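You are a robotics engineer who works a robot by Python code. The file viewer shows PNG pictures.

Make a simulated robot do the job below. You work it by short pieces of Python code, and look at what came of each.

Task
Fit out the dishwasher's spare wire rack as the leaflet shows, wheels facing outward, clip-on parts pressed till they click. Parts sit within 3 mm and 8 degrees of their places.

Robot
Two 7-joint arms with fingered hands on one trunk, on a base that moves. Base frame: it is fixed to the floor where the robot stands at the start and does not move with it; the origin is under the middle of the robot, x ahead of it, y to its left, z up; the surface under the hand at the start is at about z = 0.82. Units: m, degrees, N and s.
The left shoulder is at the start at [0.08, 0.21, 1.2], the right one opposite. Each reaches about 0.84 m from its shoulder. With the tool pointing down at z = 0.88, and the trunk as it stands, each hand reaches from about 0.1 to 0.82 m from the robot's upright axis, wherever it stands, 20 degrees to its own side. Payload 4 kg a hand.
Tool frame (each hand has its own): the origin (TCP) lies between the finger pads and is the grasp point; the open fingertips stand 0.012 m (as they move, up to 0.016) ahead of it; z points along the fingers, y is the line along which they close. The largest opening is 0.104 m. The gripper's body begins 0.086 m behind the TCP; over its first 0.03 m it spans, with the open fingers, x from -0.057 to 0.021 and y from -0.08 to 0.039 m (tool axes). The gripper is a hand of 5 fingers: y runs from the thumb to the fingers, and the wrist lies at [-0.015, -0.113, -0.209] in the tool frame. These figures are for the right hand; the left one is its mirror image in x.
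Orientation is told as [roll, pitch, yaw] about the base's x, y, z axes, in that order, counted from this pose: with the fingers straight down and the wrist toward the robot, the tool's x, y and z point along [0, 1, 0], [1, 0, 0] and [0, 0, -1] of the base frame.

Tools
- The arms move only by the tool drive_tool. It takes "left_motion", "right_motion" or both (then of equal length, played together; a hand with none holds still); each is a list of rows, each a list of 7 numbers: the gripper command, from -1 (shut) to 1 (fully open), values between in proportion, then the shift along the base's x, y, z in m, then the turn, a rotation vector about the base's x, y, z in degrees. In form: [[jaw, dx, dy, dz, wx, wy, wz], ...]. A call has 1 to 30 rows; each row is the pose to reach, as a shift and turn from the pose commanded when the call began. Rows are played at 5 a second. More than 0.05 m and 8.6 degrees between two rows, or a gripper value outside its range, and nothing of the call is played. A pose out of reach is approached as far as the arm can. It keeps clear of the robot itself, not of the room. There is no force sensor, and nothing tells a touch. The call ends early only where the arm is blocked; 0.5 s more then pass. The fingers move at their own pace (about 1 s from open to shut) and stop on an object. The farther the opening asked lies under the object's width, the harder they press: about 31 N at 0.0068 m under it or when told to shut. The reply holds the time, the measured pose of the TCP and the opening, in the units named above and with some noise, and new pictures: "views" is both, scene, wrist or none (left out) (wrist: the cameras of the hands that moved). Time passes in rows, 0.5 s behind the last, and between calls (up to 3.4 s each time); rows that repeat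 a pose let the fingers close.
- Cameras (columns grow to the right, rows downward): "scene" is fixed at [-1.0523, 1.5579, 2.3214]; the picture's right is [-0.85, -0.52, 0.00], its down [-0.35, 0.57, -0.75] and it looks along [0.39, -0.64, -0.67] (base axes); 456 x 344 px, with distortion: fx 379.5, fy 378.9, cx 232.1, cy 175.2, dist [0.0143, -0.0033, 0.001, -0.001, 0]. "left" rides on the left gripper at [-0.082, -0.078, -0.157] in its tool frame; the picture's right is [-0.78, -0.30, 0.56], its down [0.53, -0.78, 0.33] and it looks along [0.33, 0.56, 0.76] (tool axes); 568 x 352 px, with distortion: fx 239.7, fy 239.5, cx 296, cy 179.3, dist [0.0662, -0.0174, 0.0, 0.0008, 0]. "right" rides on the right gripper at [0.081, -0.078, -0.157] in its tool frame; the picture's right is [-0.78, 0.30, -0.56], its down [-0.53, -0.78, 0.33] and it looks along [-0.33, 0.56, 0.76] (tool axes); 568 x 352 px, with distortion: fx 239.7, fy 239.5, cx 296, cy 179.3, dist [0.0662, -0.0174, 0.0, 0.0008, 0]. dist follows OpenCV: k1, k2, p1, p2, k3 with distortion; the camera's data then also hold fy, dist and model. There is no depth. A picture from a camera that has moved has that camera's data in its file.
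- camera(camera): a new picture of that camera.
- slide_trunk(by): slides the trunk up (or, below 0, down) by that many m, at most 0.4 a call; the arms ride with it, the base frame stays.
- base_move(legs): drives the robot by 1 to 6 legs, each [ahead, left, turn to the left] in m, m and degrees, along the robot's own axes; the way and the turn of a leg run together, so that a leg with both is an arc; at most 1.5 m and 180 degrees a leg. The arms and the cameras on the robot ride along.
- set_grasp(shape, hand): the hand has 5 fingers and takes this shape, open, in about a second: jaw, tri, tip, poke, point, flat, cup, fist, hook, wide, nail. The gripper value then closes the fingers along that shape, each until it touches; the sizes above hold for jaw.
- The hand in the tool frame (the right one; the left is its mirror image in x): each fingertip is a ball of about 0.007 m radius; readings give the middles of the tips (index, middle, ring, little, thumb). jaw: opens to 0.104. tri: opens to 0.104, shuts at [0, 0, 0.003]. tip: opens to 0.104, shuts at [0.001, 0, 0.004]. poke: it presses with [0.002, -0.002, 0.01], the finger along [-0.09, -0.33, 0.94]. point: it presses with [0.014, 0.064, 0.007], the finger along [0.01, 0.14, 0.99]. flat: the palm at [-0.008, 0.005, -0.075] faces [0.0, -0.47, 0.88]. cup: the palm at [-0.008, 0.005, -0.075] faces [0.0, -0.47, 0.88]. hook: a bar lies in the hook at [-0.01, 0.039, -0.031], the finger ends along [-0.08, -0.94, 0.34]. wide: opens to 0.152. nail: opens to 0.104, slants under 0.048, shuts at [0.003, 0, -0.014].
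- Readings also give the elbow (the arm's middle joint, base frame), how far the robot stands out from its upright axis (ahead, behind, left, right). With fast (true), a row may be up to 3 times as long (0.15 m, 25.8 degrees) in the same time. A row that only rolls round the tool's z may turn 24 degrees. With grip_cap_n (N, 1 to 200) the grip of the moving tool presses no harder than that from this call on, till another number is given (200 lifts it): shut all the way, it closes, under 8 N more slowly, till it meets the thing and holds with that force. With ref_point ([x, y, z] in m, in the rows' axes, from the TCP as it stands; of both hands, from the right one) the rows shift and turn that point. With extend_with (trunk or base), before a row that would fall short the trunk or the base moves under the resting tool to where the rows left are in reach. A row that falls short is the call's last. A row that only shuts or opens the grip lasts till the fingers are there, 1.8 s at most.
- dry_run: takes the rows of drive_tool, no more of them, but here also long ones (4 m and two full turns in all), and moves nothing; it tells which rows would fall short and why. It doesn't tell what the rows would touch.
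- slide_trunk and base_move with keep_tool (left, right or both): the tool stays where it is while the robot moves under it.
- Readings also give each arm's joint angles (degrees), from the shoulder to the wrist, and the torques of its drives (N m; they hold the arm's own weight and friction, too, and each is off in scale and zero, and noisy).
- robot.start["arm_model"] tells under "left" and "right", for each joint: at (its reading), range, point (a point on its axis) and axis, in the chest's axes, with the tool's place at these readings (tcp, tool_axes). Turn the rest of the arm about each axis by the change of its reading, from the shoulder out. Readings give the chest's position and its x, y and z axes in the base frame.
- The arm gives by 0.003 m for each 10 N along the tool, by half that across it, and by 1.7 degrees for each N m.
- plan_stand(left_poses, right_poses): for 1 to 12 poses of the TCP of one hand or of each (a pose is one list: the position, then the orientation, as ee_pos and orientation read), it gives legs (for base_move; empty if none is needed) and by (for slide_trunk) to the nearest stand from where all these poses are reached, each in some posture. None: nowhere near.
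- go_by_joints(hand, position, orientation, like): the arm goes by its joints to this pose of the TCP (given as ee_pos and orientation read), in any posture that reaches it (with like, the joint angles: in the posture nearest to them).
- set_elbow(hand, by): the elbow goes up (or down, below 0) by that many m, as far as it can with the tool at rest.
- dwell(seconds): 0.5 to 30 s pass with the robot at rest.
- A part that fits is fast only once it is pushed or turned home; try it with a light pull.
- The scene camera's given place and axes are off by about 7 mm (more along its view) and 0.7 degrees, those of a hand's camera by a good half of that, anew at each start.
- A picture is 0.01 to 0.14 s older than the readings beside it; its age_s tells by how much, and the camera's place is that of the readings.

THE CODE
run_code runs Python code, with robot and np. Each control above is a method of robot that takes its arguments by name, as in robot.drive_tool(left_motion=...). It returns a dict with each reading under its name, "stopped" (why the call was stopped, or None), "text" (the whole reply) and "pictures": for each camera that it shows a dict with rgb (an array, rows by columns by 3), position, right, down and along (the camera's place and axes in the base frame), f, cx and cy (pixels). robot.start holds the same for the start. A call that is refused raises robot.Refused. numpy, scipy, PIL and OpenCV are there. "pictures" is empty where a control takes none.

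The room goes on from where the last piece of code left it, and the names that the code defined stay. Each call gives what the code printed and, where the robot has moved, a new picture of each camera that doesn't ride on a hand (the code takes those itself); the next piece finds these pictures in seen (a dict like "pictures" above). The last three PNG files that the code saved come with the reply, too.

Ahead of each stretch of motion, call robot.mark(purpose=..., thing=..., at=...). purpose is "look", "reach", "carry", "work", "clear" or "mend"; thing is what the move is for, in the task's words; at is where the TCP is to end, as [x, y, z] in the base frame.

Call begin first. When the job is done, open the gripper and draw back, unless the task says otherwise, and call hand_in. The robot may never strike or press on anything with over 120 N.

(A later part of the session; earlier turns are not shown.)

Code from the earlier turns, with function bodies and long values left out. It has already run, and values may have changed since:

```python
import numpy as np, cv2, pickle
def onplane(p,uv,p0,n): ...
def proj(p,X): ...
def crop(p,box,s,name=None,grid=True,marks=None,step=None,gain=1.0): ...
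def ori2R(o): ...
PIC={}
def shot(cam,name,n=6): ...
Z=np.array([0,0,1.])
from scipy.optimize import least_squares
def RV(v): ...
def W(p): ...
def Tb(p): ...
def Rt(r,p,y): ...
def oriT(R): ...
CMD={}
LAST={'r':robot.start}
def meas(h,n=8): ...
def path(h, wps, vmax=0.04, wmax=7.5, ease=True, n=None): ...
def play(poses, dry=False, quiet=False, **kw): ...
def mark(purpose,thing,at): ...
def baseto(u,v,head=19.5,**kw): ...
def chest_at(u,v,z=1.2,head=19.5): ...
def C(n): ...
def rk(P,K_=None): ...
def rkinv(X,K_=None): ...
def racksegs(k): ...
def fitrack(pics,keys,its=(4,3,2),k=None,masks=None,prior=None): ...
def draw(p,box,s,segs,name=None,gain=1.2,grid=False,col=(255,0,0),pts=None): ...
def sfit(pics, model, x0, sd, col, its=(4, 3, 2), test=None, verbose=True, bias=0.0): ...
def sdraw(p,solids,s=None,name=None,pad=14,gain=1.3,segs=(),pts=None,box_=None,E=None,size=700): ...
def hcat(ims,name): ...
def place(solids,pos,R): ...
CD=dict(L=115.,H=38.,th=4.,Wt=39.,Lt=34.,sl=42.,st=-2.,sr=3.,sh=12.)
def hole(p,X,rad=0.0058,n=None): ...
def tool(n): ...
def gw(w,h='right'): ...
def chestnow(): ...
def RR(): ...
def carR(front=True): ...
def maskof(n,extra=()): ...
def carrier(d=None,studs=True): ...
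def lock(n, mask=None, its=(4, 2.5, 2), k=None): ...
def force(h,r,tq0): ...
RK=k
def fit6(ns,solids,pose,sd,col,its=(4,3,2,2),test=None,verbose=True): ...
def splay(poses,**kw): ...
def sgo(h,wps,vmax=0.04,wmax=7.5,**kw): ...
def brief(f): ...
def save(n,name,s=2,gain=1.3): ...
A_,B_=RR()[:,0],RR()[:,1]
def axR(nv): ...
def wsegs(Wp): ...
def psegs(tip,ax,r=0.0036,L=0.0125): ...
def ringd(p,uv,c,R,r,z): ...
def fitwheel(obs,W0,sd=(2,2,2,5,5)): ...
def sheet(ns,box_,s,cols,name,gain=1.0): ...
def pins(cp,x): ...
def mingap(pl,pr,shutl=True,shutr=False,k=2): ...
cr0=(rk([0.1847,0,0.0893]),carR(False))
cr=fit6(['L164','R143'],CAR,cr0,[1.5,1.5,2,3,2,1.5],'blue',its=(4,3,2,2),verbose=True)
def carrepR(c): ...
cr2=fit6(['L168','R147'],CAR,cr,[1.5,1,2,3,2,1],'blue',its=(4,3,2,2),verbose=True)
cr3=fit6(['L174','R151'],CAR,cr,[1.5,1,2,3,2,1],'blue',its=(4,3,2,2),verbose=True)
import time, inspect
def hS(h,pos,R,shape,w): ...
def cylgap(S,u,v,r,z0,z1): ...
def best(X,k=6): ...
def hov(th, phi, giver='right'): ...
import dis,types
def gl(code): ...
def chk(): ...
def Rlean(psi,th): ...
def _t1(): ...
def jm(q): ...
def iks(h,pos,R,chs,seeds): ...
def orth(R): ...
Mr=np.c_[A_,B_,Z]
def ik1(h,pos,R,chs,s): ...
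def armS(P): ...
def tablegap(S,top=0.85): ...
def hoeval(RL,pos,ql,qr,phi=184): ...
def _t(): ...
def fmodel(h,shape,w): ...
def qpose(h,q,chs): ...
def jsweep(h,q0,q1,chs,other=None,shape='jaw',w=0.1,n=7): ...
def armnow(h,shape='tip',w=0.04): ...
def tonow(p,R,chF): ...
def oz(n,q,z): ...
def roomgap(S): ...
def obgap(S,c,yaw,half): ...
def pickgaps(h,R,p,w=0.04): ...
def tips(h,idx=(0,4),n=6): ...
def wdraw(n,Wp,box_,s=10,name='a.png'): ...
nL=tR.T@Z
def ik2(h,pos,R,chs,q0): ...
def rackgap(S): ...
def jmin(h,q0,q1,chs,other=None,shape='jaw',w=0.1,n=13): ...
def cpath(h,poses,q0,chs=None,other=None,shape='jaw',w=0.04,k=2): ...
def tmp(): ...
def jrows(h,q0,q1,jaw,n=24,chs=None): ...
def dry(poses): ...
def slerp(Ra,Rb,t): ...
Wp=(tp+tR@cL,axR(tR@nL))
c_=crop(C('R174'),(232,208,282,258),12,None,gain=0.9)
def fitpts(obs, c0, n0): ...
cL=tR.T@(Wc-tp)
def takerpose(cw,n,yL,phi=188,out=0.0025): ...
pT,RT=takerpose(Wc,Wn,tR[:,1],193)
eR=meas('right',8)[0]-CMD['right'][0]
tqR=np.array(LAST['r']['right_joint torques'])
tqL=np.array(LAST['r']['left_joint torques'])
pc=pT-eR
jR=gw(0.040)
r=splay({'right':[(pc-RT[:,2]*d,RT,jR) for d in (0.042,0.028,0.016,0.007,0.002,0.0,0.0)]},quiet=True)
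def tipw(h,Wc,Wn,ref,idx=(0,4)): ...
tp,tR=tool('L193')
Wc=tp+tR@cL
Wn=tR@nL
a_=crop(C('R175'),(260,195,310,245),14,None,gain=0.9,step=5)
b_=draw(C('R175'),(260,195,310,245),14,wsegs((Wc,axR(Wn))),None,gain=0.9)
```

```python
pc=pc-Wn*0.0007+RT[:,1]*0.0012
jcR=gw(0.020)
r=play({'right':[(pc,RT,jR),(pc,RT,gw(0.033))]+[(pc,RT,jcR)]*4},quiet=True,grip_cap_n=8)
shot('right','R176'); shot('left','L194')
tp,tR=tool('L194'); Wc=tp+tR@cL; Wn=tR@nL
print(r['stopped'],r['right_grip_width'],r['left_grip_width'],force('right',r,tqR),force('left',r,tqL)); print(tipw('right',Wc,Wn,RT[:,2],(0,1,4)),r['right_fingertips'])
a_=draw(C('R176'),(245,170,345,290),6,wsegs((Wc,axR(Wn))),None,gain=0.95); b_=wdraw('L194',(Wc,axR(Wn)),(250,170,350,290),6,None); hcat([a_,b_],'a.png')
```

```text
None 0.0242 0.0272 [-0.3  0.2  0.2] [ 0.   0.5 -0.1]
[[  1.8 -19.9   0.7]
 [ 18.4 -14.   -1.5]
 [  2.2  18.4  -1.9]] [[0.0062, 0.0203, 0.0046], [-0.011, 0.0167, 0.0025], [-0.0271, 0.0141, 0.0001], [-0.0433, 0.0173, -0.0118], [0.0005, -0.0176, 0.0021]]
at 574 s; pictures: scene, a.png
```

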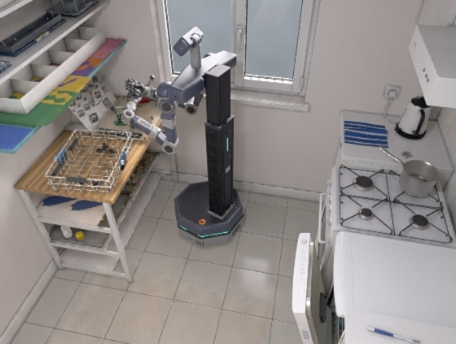

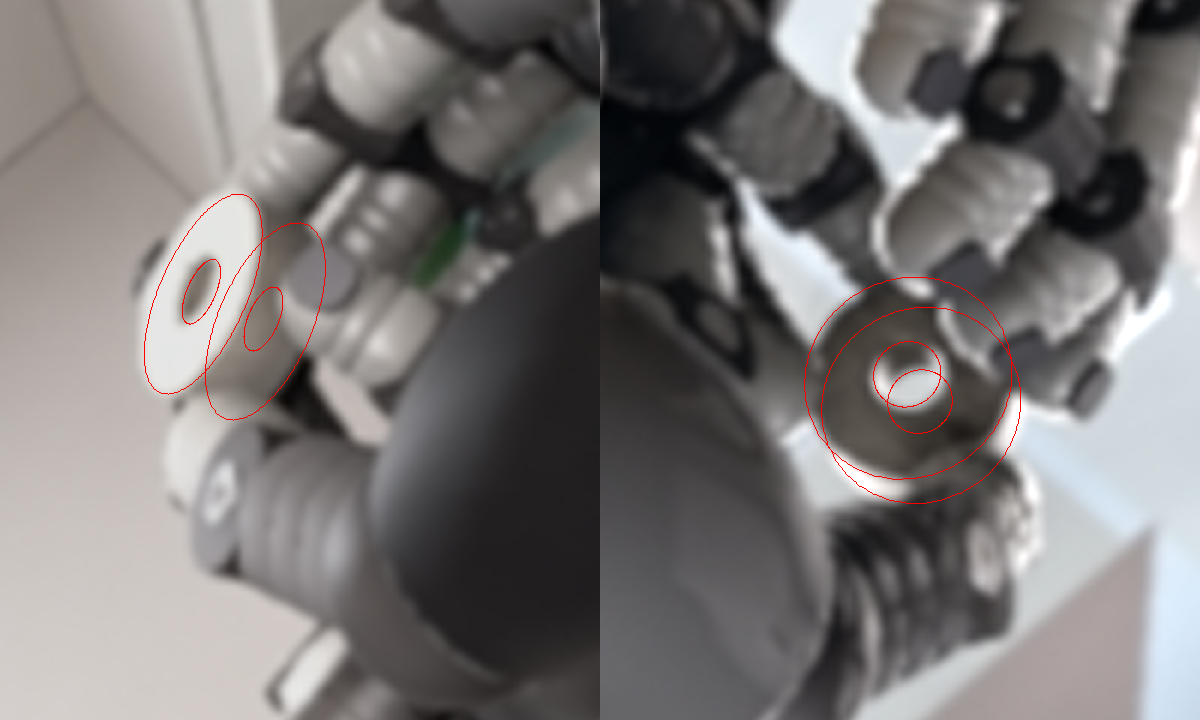

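```python
pL_,RL_=CMD['left']; jo=gw(0.036,'left')
mark('clear','last wheel, left hand lets go',pL_-RL_[:,2]*0.06)
r=splay({'left':[(pL_,RL_,jo)]*2+[(pL_-RL_[:,2]*d-RL_[:,1]*e,RL_,jo) for d,e in ((0.004,0),(0.014,0),(0.03,0.002),(0.045,0.012),(0.055,0.03))]},quiet=True)
shot('right','R177'); shot('left','L195')
print(r['stopped'],r['right_grip_width'],r['right_fingertips'])
tp,tR=tool('R176'); cR_=tR.T@(Wc-tp); nR_=tR.T@Wn; print(cR_*1000,nR_)
tp,tR=tool('R177'); Wp=(tp+tR@cR_,axR(tR@nR_))
q_=np.ravel(proj(C('L195'),Wp[0])).astype(int)
a_=draw(C('R177'),(250,185,320,265),9,wsegs(Wp),None,gain=0.95); b_=draw(C('L195'),(q_[0]-35,q_[1]-40,q_[0]+35,q_[1]+40),9,wsegs(Wp),None); hcat([a_,b_],'a.png')
```

```text
None 0.0232 [[0.0065, 0.0192, 0.0038], [-0.0113, 0.0163, 0.0018], [-0.0266, 0.013, 0.0004], [-0.0418, 0.016, -0.0115], [0.0005, -0.0176, 0.0021]]
[5.25252597 0.29894574 3.96811682] [-0.9904999   0.13750392  0.00161665]
at 577 s; pictures: scene, a.png
```

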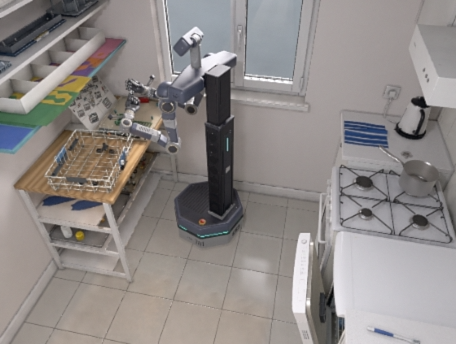

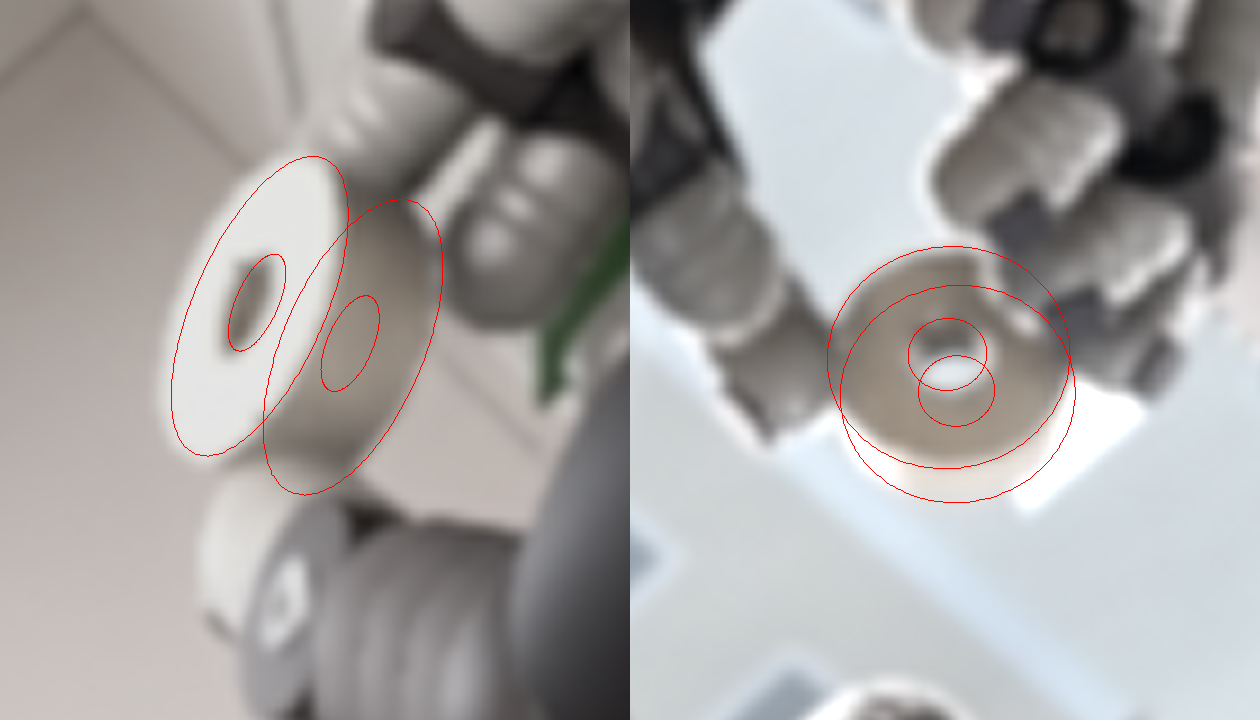

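```python
q1_=hole(C('R177'),Wp[0]-Wp[1][:,2]*0.005,n=Wp[1][:,2]); q2_=np.ravel(proj(C('L195'),Wp[0]+Wp[1][:,2]*0.005))+np.array([-0.1,-0.3])
Wc=fitpts([('R177',q1_,-0.005),('L195',q2_,0.005)],Wp[0],Wp[1][:,2]); tp,tR=tool('R177'); cR_=tR.T@(Wc-tp); print(cR_*1000)
def basesweep(u1,v1,hd1,shapes={'left':('tip',0.04),'right':('jaw',0.025)},qs=None,start=None):
    x,y,hd=LAST['r']['robot x, y, heading']; b0=Tb([x,y,0]); zc=LAST['r']['chest position'][2]
    if start: b0=start[:2]; hd=start[2]
    o={h:[] for h in shapes}
    for t in np.linspace(0,1,11):
        chs=chest_at(b0[0]+(u1-b0[0])*t,b0[1]+(v1-b0[1])*t,zc,hd+(hd1-hd)*t)
        for h in shapes:
            p,R,P=qpose(h,qs[h] if qs else LAST['r'][h+'_joint angles'],chs); S=np.r_[hS(h,p,R,*shapes[h]),armS(P)]
            o[h].append((min(roomgap(S).values()),tablegap(S),rackgap(S)))
    print({h:np.min(v,0).round(3).tolist() for h,v in o.items()})
basesweep(0.0,0.25,59.5); basesweep(-0.03,0.25,59.5)
def Rrear(tilt=15,lean_=0,n=None):
    n=nR_ if n is None else n
    Q=orth(Mr@np.array([[-1,0,0],[0,np.cos(np.radians(tilt)),np.sin(np.radians(tilt))],[0,np.sin(np.radians(tilt)),-np.cos(np.radians(tilt))]]))
    d=RV(B_*lean_)@A_; w=np.cross(Q@n,d); return RV(w/np.linalg.norm(w)*np.degrees(np.arcsin(np.linalg.norm(w))))@Q
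Rre=Rrear(); print(oriT(Rre))
for st in [(0.165,0.25,40),(0.165,0.28,40),(0.165,0.28,45),(0.165,0.24,35)]:
  for zc in (1.2,1.12):
    chs=chest_at(st[0],st[1],zc,19.5+st[2]); o=[]
    for X in ([0.225,-0.04,0.17],[0.215,-0.04,0.089],[0.215,0.04,0.089]):
        p=rk(np.array(X))-Rre@cR_; q,e,P=ik2('right',p,Rre,chs,[40,65,1,26,51,-96,-94]); S=np.r_[hS('right',p,Rre,'jaw',.04),armS(P)]
        o.append((q.round(0).astype(int).tolist(),round(float(e),1),round(float(roomgap(S)['shelf']),3)))
    print(st,zc,o)
```

```text
shift [-0.2  -1.41  0.2 ] [ 0.2  -0.27 -0.35  0.28]
[ 6.34589532 -0.36813132  3.30208323]
{'left': [0.203, 0.099, 0.042], 'right': [0.099, 0.08, 0.012]}
{'left': [0.203, 0.099, 0.042], 'right': [0.099, 0.082, 0.019]}
[  2.  -14.9  88.9]
(0.165, 0.25, 40) 1.2 [([40, 75, 2, 23, 50, -96, -82], 0.0, 0.034), ([40, 67, 2, 23, 50, -91, -89], 0.0, 0.115), ([32, 65, 2, 26, 50, -86, -82], 0.0, 0.115)]
(0.165, 0.25, 40) 1.12 [([40, 83, 2, 23, 51, -101, -76], 0.0, 0.034), ([40, 72, 2, 30, 50, -98, -80], 0.0, 0.115), ([32, 70, 2, 32, 50, -93, -74], 0.0, 0.115)]
(0.165, 0.28, 40) 1.2 [([43, 75, 2, 22, 50, -98, -84], 0.0, 0.034), ([43, 68, 2, 22, 50, -93, -91], 0.0, 0.115), ([35, 64, 2, 28, 50, -89, -84], 0.0, 0.115)]
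(0.165, 0.28, 40) 1.12 [([43, 84, 2, 22, 51, -103, -78], 0.0, 0.034), ([43, 72, 2, 29, 51, -100, -82], 0.0, 0.115), ([35, 69, 2, 34, 50, -96, -75], 0.0, 0.115)]
(0.165, 0.28, 45) 1.2 [([49, 73, 3, 28, 50, -102, -83], 0.0, 0.034), ([50, 65, 2, 27, 50, -96, -90], 0.0, 0.115), ([41, 61, 3, 34, 49, -92, -83], 0.0, 0.115)]
(0.165, 0.28, 45) 1.12 [([49, 81, 3, 27, 51, -106, -77], 0.0, 0.034), ([49, 70, 3, 33, 50, -103, -81], 0.0, 0.115), ([41, 67, 3, 39, 50, -99, -74], 0.0, 0.115)]
(0.165, 0.24, 35) 1.2 [([32, 80, 1, 14, 51, -91, -84], 0.0, 0.034), ([33, 72, 1, 13, 51, -86, -90], 0.0, 0.113), ([25, 71, 1, 14, 51, -80, -85], 0.0, 0.114)]
(0.165, 0.24, 35) 1.12 [([32, 88, 1, 13, 51, -96, -78], 0.0, 0.034), ([32, 75, 1, 22, 51, -94, -81], 0.0, 0.115), ([25, 75, 1, 23, 50, -88, -76], 0.0, 0.115)]
at 577 s; pictures: none, as the robot has not moved
```

```python
def arcpts(b0,hd0,b1,hd1,n=11):
    d=np.array(b1[:2])-np.array(b0[:2]); dth=np.radians(hd1-hd0); out=[]
    for t in np.linspace(0,1,n):
        if abs(dth)<1e-6: e=d*t
        else:
            a=-(1-t)*dth/2; k=np.sin(t*dth/2)/np.sin(dth/2); e=k*np.array([[np.cos(a),-np.sin(a)],[np.sin(a),np.cos(a)]])@d
        out.append((b0[0]+e[0],b0[1]+e[1],hd0+(hd1-hd0)*t))
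    return out
def basesweep(u1,v1,hd1,shapes={'left':('tip',0.04),'right':('jaw',0.025)},qs=None,start=None,zc=None):
    x,y,hd=LAST['r']['robot x, y, heading']; b0=Tb([x,y,0]); zc=zc or LAST['r']['chest position'][2]
    if start: b0=start[:2]; hd=start[2]
    o={h:[] for h in shapes}; A=arcpts(b0,hd,(u1,v1),hd1)
    for u,v,hh in A:
        chs=chest_at(u,v,zc,hh)
        for h in shapes:
            p,R,P=qpose(h,qs[h] if qs else LAST['r'][h+'_joint angles'],chs); S=np.r_[hS(h,p,R,*shapes[h]),armS(P)]
            o[h].append((min(roomgap(S).values()),tablegap(S),rackgap(S)))
    print({h:np.min(v,0).round(3).tolist() for h,v in o.items()},'max base u',round(max(a[0] for a in A),3))
def tmp():
  global plP,prP
  chs=chestnow(); qL=LAST['r']['left_joint angles']; qR=LAST['r']['right_joint angles']
  pLp=chs[0]+chs[1]@np.array([0.36,0.30,-0.13]); RLp=chs[1]@ori2R([0,-25,-10]); print(Tb(pLp))
  plP=path('left',[(pLp,RLp,gw(0.04,'left'))],0.04,7.5)
  qL1=cpath('left',plP,qL,shape='tip')
  for pos,yaw in (([0.56,-0.13,1.07],0),([0.56,-0.10,1.07],15)):
    Rm=Rt(0,-25,yaw); 
    prP=path('right',[(W(pos),Rm,jcR)],0.04,7.5); print(len(plP),len(prP))
    qR1=cpath('right',prP,qR,shape='jaw',w=0.025)
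    print(mingap(plP,prP,False,False), dry({'left':plP+[plP[-1]]*(len(prP)-len(plP)),'right':prP+[prP[-1]]*(len(plP)-len(prP))})[:100])
    for st in ((0.0,0.25,63.5),(0.165,0.27,63.5)): basesweep(*st,qs={'left':qL1,'right':qR1})
tmp()
```

```text
[0.55065501 0.08569704 1.07124   ]
room,table,rack,other,jm,-e [ 0.126  0.075  0.038  9.     0.    -0.001] [  72.   25.  -18.  139.   62. -104.  -12.]
24 18
room,table,rack,other,jm,-e [ 0.065  0.088  0.228  9.    18.833 -0.002] [-21.  42. -37. 112. -12. -96.  34.]
[0.028 0.047 0.051 0.066 0.079 0.086 0.096 0.108 0.122 0.109 0.089 0.08  0.081] every row is in reach
left fingertips at the last pose, as now bent (base frame): [[0.516, 0.259, 1.
{'left': [0.208, 0.117, 0.117], 'right': [0.095, 0.094, 0.085]} max base u 0.118
{'left': [0.208, 0.117, 0.117], 'right': [0.095, 0.069, -0.015]} max base u 0.19
24 17
room,table,rack,other,jm,-e [ 0.062  0.088  0.207  9.    27.246 -0.001] [-18.  41. -35. 112.   2. -88.  24.]
[0.028 0.044 0.046 0.055 0.061 0.061 0.063 0.069 0.079 0.09  0.098 0.087 0.086] every row is in reach
left fingertips at the last pose, as now bent (base frame): [[0.516, 0.259, 1.
{'left': [0.208, 0.117, 0.117], 'right': [0.087, 0.091, 0.083]} max base u 0.118
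{'left': [0.208, 0.117, 0.117], 'right': [0.087, 0.067, -0.018]} max base u 0.19
at 577 s; pictures: scene
```

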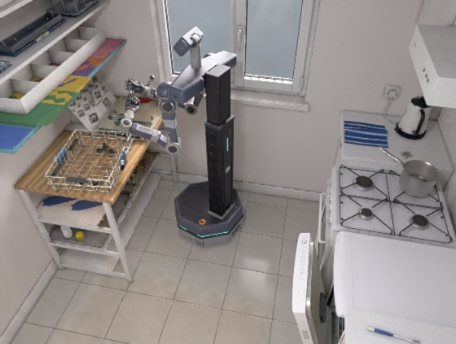

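```python
chs=chestnow()
pLp=chs[0]+chs[1]@np.array([0.44,0.34,-0.165]); RLp=chs[1]@ori2R([0,-25,0]); print(Tb(pLp))
plP=path('left',[(pLp,RLp,gw(0.04,'left'))],0.04,7.5); qL1=cpath('left',plP,LAST['r']['left_joint angles'],shape='tip')
prP=path('right',[(W([0.56,-0.10,1.07]),Rt(0,-25,15),jcR)],0.04,7.5)
prP=[(CMD['right'][0],CMD['right'][1],jcR)]*(len(plP)-len(prP))+prP
qR1=cpath('right',prP,LAST['r']['right_joint angles'],shape='jaw',w=0.025); print(mingap(plP,prP,False,False))
basesweep(0.0,0.25,63.5,qs={'left':qL1,'right':qR1})
```

```text
[0.63944661 0.09578863 1.036048  ]
room,table,rack,other,jm,-e [ 0.105  0.071  0.035  9.     0.    -0.001] [ 63.  22. -25. 128.  39. -88. -14.]
room,table,rack,other,jm,-e [ 0.061  0.083  0.207  9.    27.246 -0.001] [-18.  41. -35. 112.   2. -88.  24.]
[0.028 0.046 0.062 0.074 0.079 0.088 0.104 0.123 0.138 0.142 0.144 0.105 0.094]
{'left': [0.163, 0.114, 0.082], 'right': [0.087, 0.091, 0.083]} max base u 0.118
at 577 s; pictures: none, as the robot has not moved
```

```python
pre=rk(np.array([0.225,-0.04,0.15]))-Rre@cR_
mark('carry','last wheel, to the rear right pin',pre)
r=splay({'left':plP,'right':prP})
if r is not None and not r['stopped']:
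    basesweep(0.0,0.25,63.5)
shot('right','R178'); sheet(['R177','R178'],(250,185,320,265),6,2,'a.png')
```

```text
t 582.9 stopped None base [0.1271, -0.032, -0.7] chest [0.1278, -0.031, 1.2018]
  left uvz [0.6415 0.0952 1.0378] ori [ -0.1 -25.  -20.2] err [ 2.  -0.6  1.8] [-0.1 -0.1 -0.2] w 0.0385 elb [0.294 0.226 0.935] 
    q [85.2, 29.6, -51.0, 128.6, 44.2, -79.8, -4.1] tq [-2.38, 7.81, 2.01, 2.64, -0.05, 0.89, 0.09]
  right uvz [ 0.5602 -0.0995  1.0679] ori [  0.1 -24.7  15.1] err [ 0.2  0.5 -2.1] [0.  0.3 0.1] w 0.0206 elb [ 0.298 -0.323  0.968] 
    q [-16.3, 42.2, -37.6, 112.8, 2.4, -88.3, 26.1] tq [0.61, 11.51, 1.42, 2.38, -0.69, 0.71, 0.21]
{'left': [0.163, 0.139, 0.085], 'right': [0.082, 0.09, 0.078]} max base u 0.118
at 583 s; pictures: scene, a.png
```

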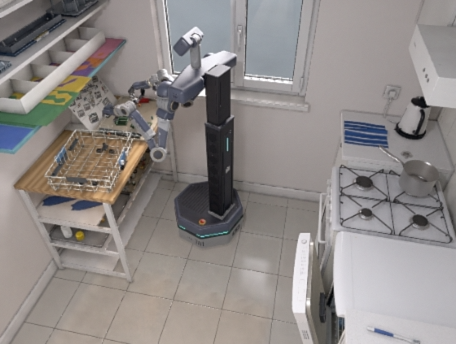

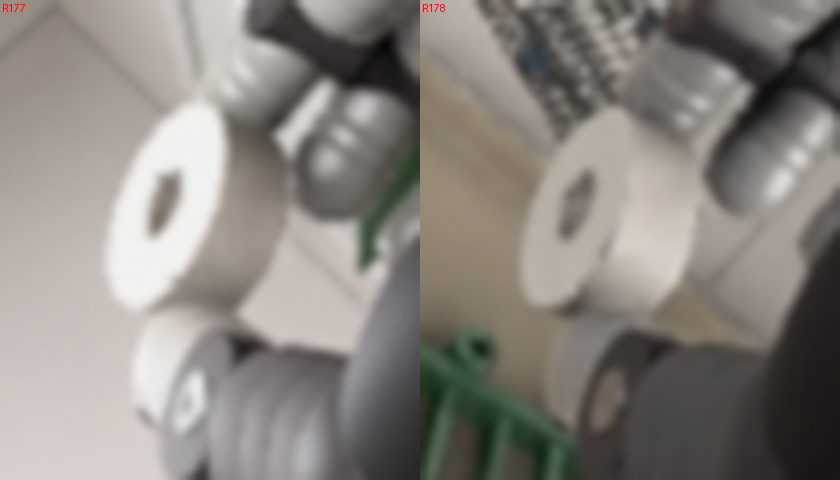

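```python
def ftavg(h,n=8):
    rs=[robot.camera(camera=h) for i in range(n)]
    return (np.mean([r[h+'_fingertips'] for r in rs],0)*1000).round(1), np.mean([r[h+'_grip_width'] for r in rs])
print(ftavg('right'))
shot('right','R179')
tp,tR=tool('R179'); Wp=(tp+tR@cR_,axR(tR@nR_))
hcat([draw(C('R179'),(255,190,315,260),10,wsegs(Wp),None,gain=1.1),crop(C('R178'),(255,190,315,260),10,None,gain=1.1),crop(C('R177'),(255,190,315,260),10,None,gain=0.95)],'a.png')
```

```text
Traceback (most recent call last):
  File "code360", line 4, in <module>
    print(ftavg('right'))
          ~~~~~^^^^^^^^^
  File "code360", line 3, in ftavg
    return (np.mean([r[h+'_fingertips'] for r in rs],0)*1000).round(1), np.mean([r[h+'_grip_width'] for r in rs])
                     ~^^^^^^^^^^^^^^^^^
KeyError: 'right_fingertips'
at 583 s; pictures: none, as the robot has not moved
```

```python
print(LAST['r']['right_fingertips'], robot.camera(camera='right').keys())
shot('right','R179')
tp,tR=tool('R179'); Wp=(tp+tR@cR_,axR(tR@nR_))
hcat([draw(C('R179'),(255,190,315,260),10,wsegs(Wp),None,gain=1.1),crop(C('R178'),(255,190,315,260),10,None,gain=1.1),crop(C('R177'),(255,190,315,260),10,None,gain=0.95)],'a.png')
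```

```text
[[0.0065, 0.0192, 0.0038], [-0.0107, 0.0168, 0.0029], [-0.0266, 0.013, 0.0004], [-0.0418, 0.016, -0.0115], [-0.0004, -0.0194, 0.0033]] dict_keys(['stopped', 'text', 'taken', 'pictures'])
at 583 s; pictures: a.png
```

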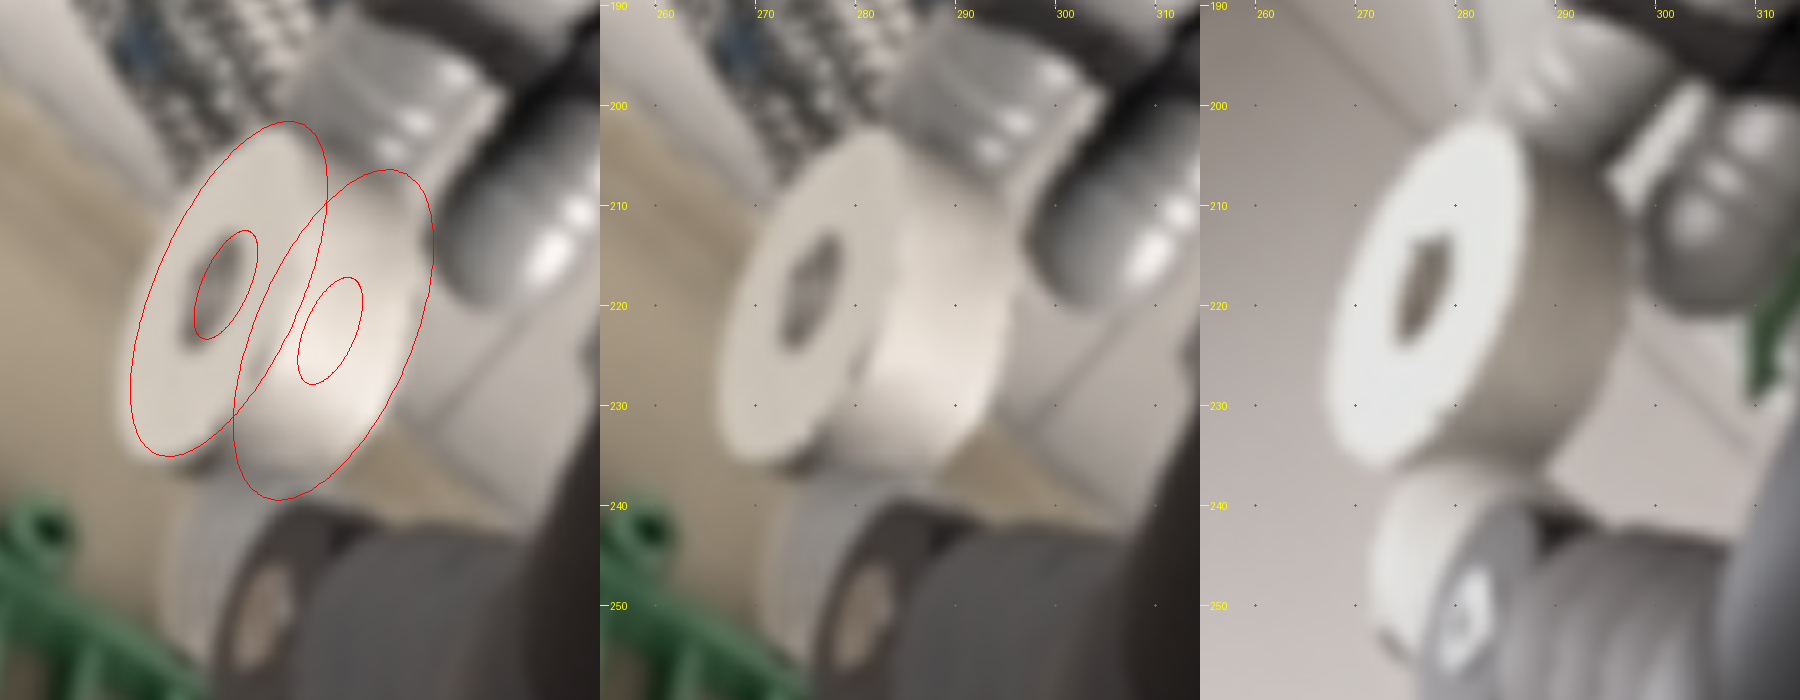

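```python
r=baseto(0.0,0.25,63.5)
chF=chest_at(0.165,0.27,1.2,63.5)
pre=rk(np.array([0.222,-0.04,0.152]))-Rre@cR_
pn,Rn=tonow(pre,Rre,chF); print(Tb(pn),oriT(Rn))
prP=path('right',[(pn+Z*0.004,Rn,jcR)],0.04,7.5)
qR1=cpath('right',prP,LAST['r']['right_joint angles'],shape='jaw',w=0.025,other=armnow('left')); print(dry({'right':prP})[:60])
basesweep(0.165,0.27,63.5,qs={'left':LAST['r']['left_joint angles'],'right':qR1})
```

```text
t 586.2 stopped None base [-0.0848, 0.2291, 64.7] chest [-0.0846, 0.2331, 1.202]
  left uvz [0.0697 0.7983 1.0388] ori [  0.1 -25.   44.8] err [ 1.2 -1.6  2.3] [ 0.1  0.  -0.2] w 0.0385 elb [-0.196  0.546  0.939] 
    q [85.1, 29.6, -51.1, 128.7, 44.0, -79.9, -3.9] tq [-1.63, 7.78, 2.79, 2.02, 0.09, 1.05, 0.01]
  right uvz [0.2127 0.6458 1.0688] ori [  0.1 -24.8  80.3] err [ 1.5 -0.5 -0.9] [-0.1  0.1  0. ] w 0.0206 elb [0.305 0.314 0.968] 
    q [-16.1, 42.0, -37.5, 113.0, 2.4, -88.3, 26.0] tq [0.19, 12.26, 1.24, 2.41, -0.78, 0.72, 0.21]
[0.74817407 0.2922867  0.97640347] [  2.1 -14.8  90. ]
room,table,rack,other,jm,-e [ 0.045  0.091  0.032  0.119 13.166 -0.003] [ 49.  71.  -8.  29.  60. -98. -82.]
every row is in reach
right fingertips at the last pose, as 
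{'left': [0.505, 0.393, 0.346], 'right': [0.046, 0.118, 0.033]} max base u 0.165
at 586 s; pictures: scene
```

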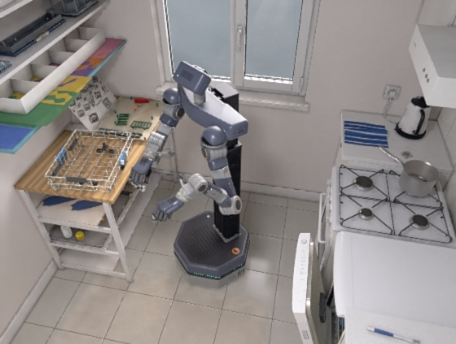

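```python
chF=chest_at(0.163,0.27,1.2,64.7); pn,Rn=tonow(pre,Rre,chF)
prP=path('right',[(pn+Z*0.004,Rn,jcR)],0.04,7.5)
r=splay({'right':prP})
if not r['stopped']:
    shot('right','R180')
    basesweep(0.163,0.27,64.7)
    r=baseto(0.163,0.27,64.7)
    shot('right','R181'); save('R180','a.png'); save('R181','b.png')
    print(rkinv(meas('right')[0]))
```

```text
t 591.0 stopped None base [-0.0848, 0.2291, 64.7] chest [-0.0839, 0.232, 1.2014]
  right uvz [0.7497 0.2754 0.9813] ori [  2.2 -14.6  88.7] err [-1.2 -1.1  0.9] [-0.2  0.1 -0.1] w 0.0201 elb [0.478 0.121 1.084] 
    q [51.4, 70.1, -6.9, 30.3, 59.2, -99.0, -81.5] tq [0.65, 18.19, 0.63, 3.89, 1.07, -0.08, 0.24]
{'left': [0.519, 0.402, 0.354], 'right': [0.046, 0.118, 0.033]} max base u 0.163
t 593.1 stopped None base [0.061, 0.3112, 64.5] chest [0.066, 0.312, 1.2022]
  left uvz [0.2357 0.8238 1.0382] ori [  0.1 -25.   44.8] err [-0.9 -1.   1.6] [ 0.1 -0.  -0.2] w 0.0385 elb [-0.031  0.571  0.935] 
    q [85.2, 29.5, -51.1, 128.7, 44.1, -79.9, -4.1] tq [-1.69, 7.45, 2.35, 2.5, 0.11, 0.92, -0.01]
  right uvz [0.9171 0.3013 0.98  ] ori [  2.2 -14.7  88.6] err [-0.7 -0.2  0.4] [-0.1  0.   0. ] w 0.0202 elb [0.642 0.147 1.083] 
    q [51.3, 70.2, -6.9, 30.1, 59.2, -99.0, -81.5] tq [1.11, 17.92, 0.6, 3.94, 1.11, -0.11, 0.21]
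[ 0.23013673 -0.03939672  0.15914783]
at 593 s; pictures: scene, a.png, b.png
```

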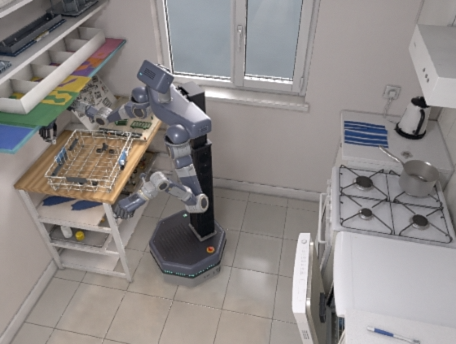

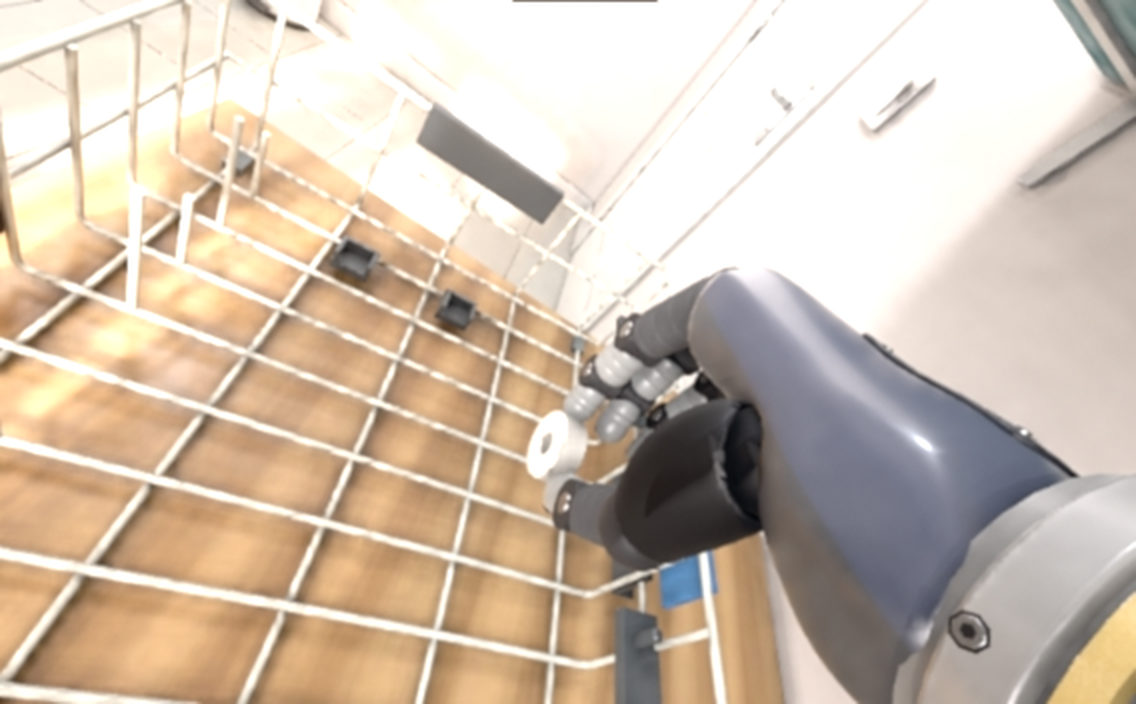

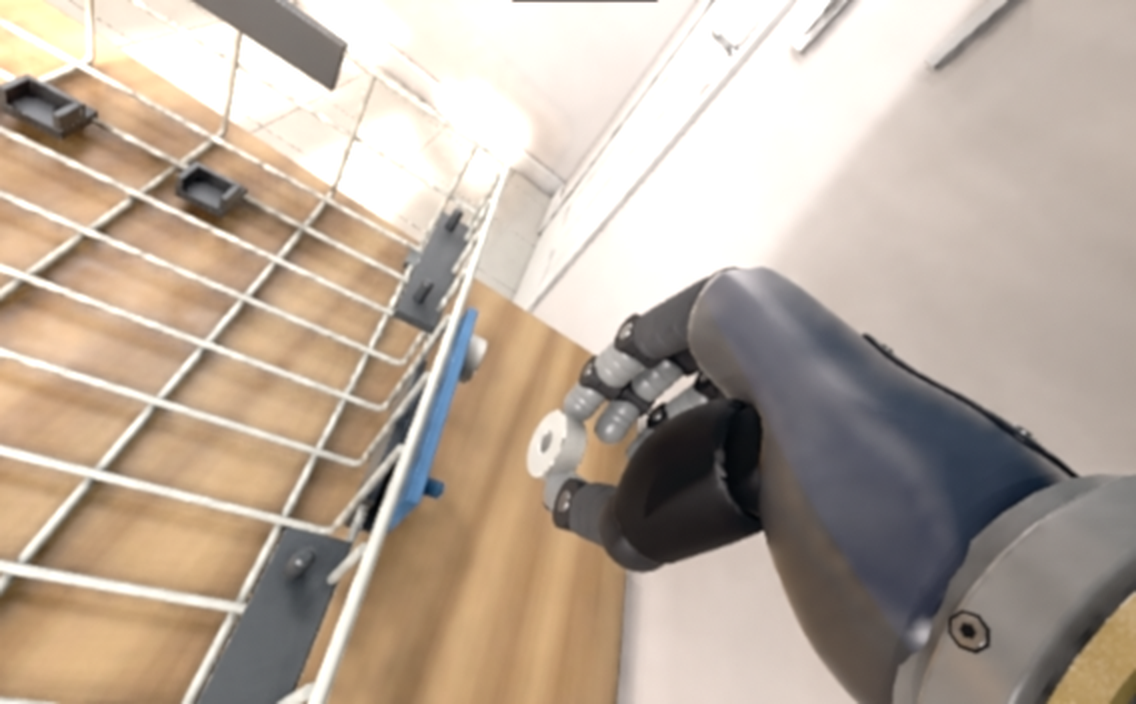

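```python
brief(carrepR); brief(lock); brief(pins); brief(psegs); brief(carR); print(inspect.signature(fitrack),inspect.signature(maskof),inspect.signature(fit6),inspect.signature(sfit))
```

```text
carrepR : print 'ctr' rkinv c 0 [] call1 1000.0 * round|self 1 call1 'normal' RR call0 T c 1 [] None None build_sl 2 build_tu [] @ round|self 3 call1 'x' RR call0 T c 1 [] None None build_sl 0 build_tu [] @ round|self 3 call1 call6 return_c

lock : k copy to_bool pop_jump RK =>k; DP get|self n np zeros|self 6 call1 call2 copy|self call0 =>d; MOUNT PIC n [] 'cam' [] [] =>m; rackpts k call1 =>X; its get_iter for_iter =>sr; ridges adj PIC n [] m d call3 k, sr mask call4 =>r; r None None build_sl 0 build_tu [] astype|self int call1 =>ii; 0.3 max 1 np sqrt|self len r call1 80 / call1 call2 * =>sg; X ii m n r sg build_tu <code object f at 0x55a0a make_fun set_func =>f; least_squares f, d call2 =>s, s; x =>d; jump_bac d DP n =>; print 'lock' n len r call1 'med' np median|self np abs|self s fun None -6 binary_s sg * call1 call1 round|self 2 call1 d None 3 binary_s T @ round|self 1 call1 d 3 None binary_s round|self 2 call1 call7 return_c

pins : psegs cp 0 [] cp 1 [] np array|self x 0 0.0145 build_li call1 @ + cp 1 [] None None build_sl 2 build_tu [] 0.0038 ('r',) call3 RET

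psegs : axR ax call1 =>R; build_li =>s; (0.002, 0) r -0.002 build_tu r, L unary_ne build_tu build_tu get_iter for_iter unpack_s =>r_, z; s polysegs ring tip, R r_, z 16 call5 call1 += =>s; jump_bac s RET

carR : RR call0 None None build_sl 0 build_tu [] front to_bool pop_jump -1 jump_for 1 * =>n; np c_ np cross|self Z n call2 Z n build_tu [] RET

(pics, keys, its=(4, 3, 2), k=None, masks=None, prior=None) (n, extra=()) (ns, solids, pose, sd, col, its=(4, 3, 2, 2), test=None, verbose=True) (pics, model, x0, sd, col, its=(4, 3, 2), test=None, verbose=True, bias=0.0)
at 593 s; pictures: none, as the robot has not moved
```

```python
def selfmask(n,h=None):
    # mask for the own hand in a hand camera's picture
    h=h or PIC[n]['cam']; m=maskof(n); return m
m_=maskof('R181'); print(m_.shape,m_.dtype,m_.mean())
def mk(n,extra=()):
    m=maskof(n,extra).copy()
    if PIC[n]['cam']=='right': m[180:275,255:330]=1
    else: m[180:290,260:335]=1
    return m
for n_ in ('R180','R181'): lock(n_,mk(n_),its=(5,4,3,2,2))
print(CD); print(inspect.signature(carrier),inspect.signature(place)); brief(carrier)
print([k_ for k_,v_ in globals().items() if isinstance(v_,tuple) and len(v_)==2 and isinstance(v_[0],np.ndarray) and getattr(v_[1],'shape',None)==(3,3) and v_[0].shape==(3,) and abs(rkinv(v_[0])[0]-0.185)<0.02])
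draw(C('R181'),(0,0,568,352),2,racksegs(RK),'a.png')
```

```text
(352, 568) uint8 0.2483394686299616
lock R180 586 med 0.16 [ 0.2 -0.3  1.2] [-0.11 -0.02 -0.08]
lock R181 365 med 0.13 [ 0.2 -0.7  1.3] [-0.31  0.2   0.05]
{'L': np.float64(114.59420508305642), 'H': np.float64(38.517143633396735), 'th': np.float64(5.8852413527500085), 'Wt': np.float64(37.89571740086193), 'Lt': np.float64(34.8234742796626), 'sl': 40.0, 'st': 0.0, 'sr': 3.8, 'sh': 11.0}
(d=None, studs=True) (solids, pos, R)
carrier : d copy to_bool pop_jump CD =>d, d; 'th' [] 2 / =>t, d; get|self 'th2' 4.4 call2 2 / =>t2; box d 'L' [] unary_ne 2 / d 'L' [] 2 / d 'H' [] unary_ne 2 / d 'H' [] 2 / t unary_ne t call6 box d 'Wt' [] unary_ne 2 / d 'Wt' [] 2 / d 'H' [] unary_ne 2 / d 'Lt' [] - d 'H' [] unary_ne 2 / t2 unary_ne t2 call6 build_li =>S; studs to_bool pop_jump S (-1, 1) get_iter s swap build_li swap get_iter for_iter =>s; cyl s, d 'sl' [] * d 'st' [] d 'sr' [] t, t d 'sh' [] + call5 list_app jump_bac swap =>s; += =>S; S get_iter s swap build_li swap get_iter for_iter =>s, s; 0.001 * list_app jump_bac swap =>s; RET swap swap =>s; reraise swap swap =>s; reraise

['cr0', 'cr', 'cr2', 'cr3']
at 593 s; pictures: a.png
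```

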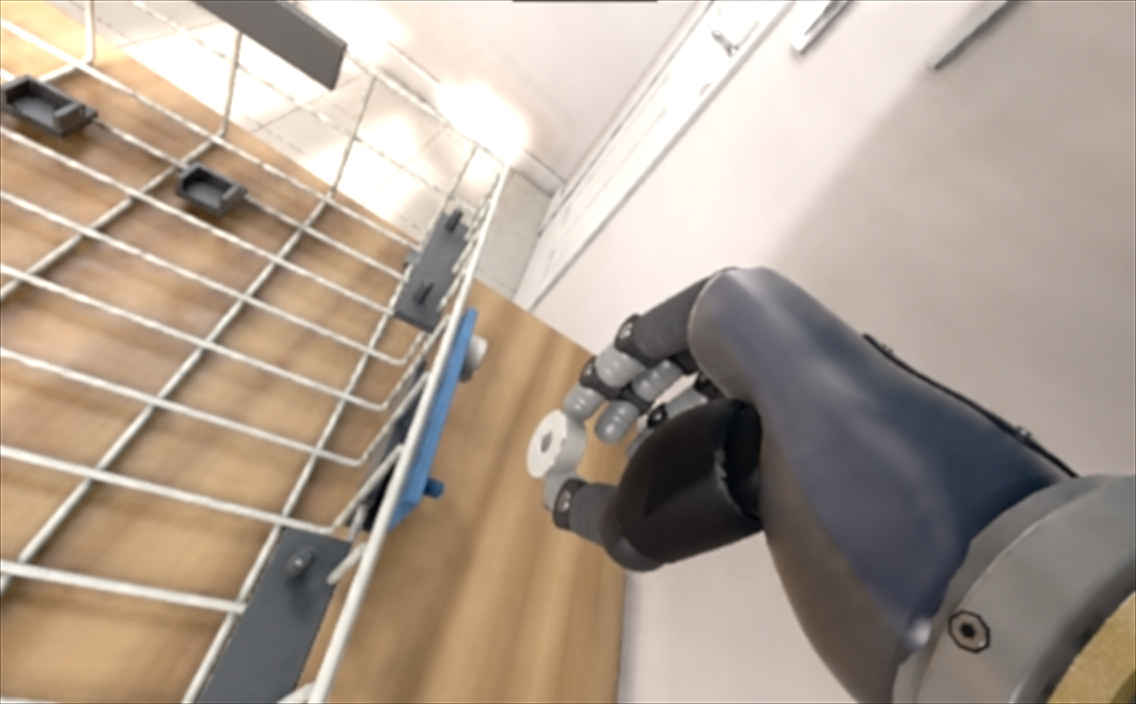

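```python
for c_ in (cr0,cr,cr2,cr3): carrepR(c_)
def cdraw(n,cp,box_,s=10,extra=[]):
    sol=place(carrier(studs=False),cp[0],cp[1]); sg=pins(cp,0.04)+pins(cp,-0.04)+list(extra)
    return sdraw(C(n),sol,s,None,segs=sg,box_=box_,gain=1.1)
hcat([cdraw('R181',cr3,(175,145,255,275),7),crop(C('R181'),(175,145,255,275),7,None,gain=1.1),cdraw('R180',cr3,(300,250,380,330),7)],'a.png')
```

```text
ctr [184.7  -0.   89.3] normal [ 1. -0.  0.] x [-0.  1.  0.]
ctr [185.7  -0.4  89.2] normal [ 1.    -0.003 -0.001] x [0.003 1.    0.002]
ctr [184.4  -0.4  89.8] normal [ 0.999 -0.007  0.035] x [ 0.008  1.    -0.008]
ctr [185.8  -0.3  89.2] normal [1.    0.011 0.004] x [-0.011  1.     0.002]
at 593 s; pictures: a.png
```

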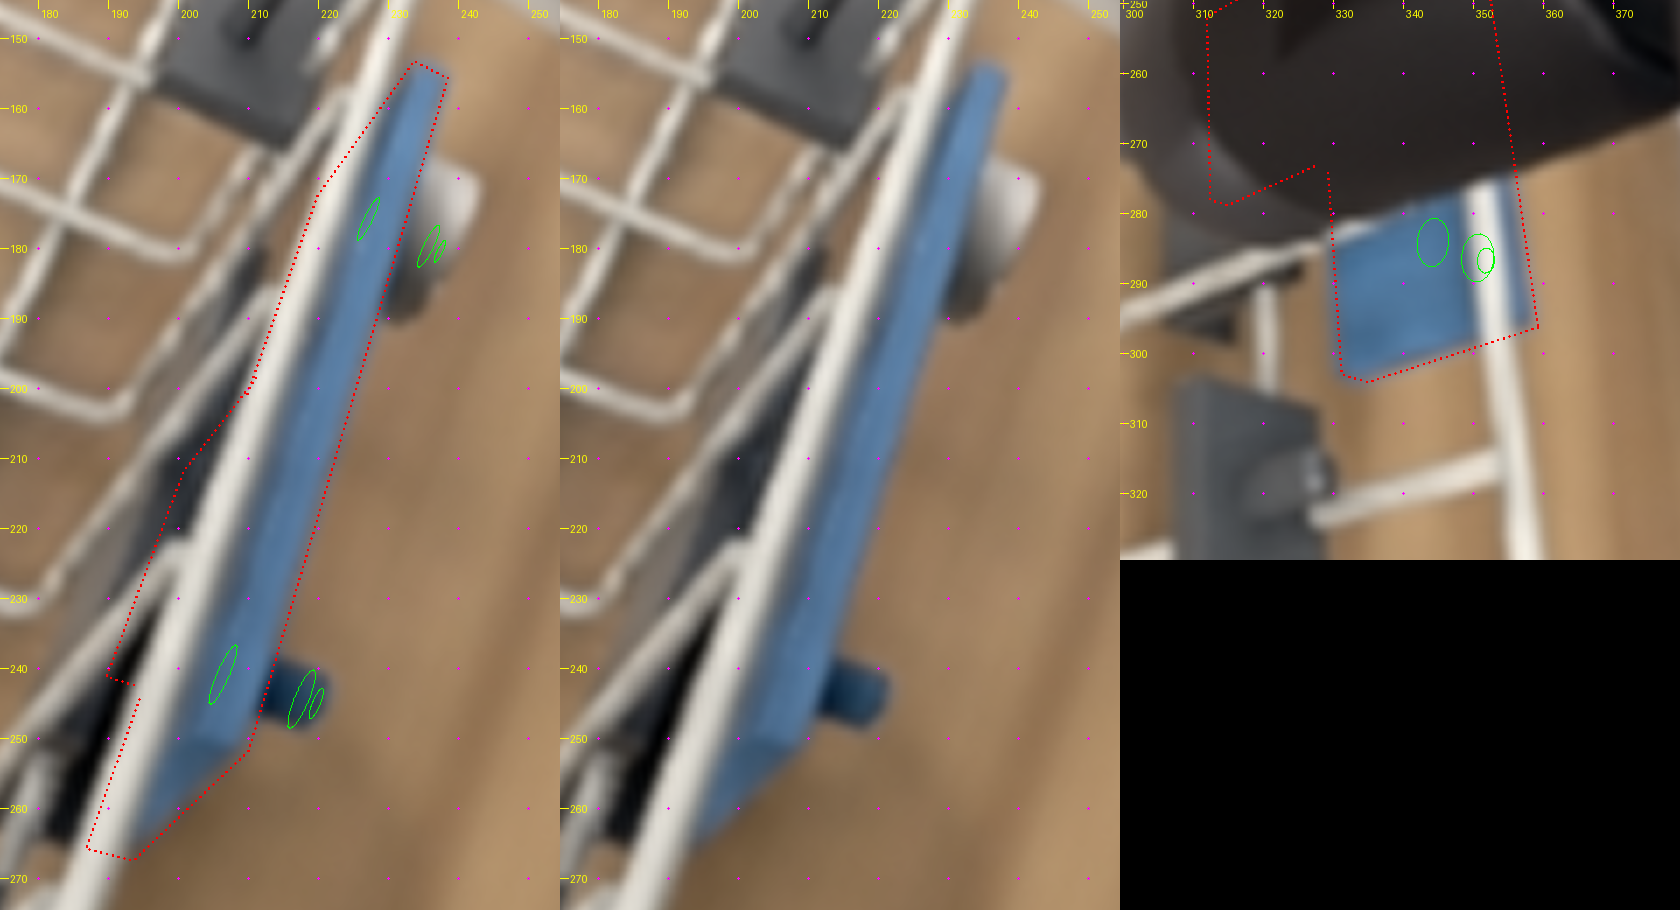

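```python
def inR(n,c0=None,nn=None,show=True):
    c0=cR_ if c0 is None else c0; nn=nR_ if nn is None else nn
    tp,tR=tool(n); q=hole(C(n),tp+tR@(c0-nn*0.005),n=tR@nn)
    X=np.ravel(onplane(C(n),q,tp+tR@(c0-nn*0.005),tR[:,2])); c=tR.T@(X-tp)+nn*0.005
    if show: print(n,'hole px',np.round(q,1),'in hand',(c*1000).round(1))
    return c
for n_ in ('R177','R179','R180','R181'): c_=inR(n_)
cR_=c_
ptip=rk(np.array([0.2013,-0.0401,0.0892])); pax=A_.copy()
def wheelerr(n,c=None):
    c=cR_ if c is None else c; tp,tR=tool(n); d=tp+tR@(c-nR_*0.005)-ptip
    print('face centre - pin tip',(RR().T@d*1000).round(1),'axis',(RR().T@tR@nR_).round(3)); return d
d_=wheelerr('R181')
want=pax*0.005
pc=CMD['right'][0]-d_+want; Rre=CMD['right'][1]
mark('carry','last wheel, onto the rear right pin',pc-pax*0.017)
r=sgo('right',[(pc+pax*0.008+Z*0.02,Rre,jcR),(pc,Rre,jcR)],0.025)
tqR=np.array(r['right_joint torques'])
shot('right','R182'); lock('R182',mk('R182'),its=(4,3,2,2)); cR_=inR('R182'); d_=wheelerr('R182')
tp,tR=tool('R182'); hcat([cdraw('R182',cr3,(225,165,325,265),8,wsegs((tp+tR@cR_,axR(tR@nR_)))),crop(C('R182'),(225,165,325,265),8,None,gain=1.1)],'a.png')
```

```text
R177 hole px [276.9 218.2] in hand [ 6.4 -0.7  3.3]
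R179 hole px [275.6 218.6] in hand [ 7.3 -1.5  3.3]
R180 hole px [272.6 221.2] in hand [ 8.8 -4.7  3.3]
R181 hole px [272.6 220.8] in hand [ 8.9 -4.3  3.3]
face centre - pin tip [14.5 -2.1 67.4] axis [ 1.    -0.004 -0.008]
t 594.5 stopped None base [0.0609, 0.3111, 64.5] chest [0.0658, 0.3118, 1.2022]
  right uvz [0.9066 0.3001 0.9126] ori [  2.2 -14.7  88.6] err [-1.5 -2.3  0.5] [-0.1  0.   0. ] w 0.019 elb [0.624 0.148 1.052] 
    q [51.4, 63.2, -6.9, 30.3, 58.1, -94.8, -87.0] tq [0.7, 17.65, 0.66, 4.34, 1.07, -0.2, 0.25]
lock R182 374 med 0.13 [ 2.  -1.  -1.1] [-0.24  0.02  0.02]
R182 hole px [272.3 218.5] in hand [ 9.9 -2.9  3.3]
face centre - pin tip [ 3.1  0.5 -0.1] axis [ 1.    -0.005 -0.007]
at 594 s; pictures: scene, a.png
```

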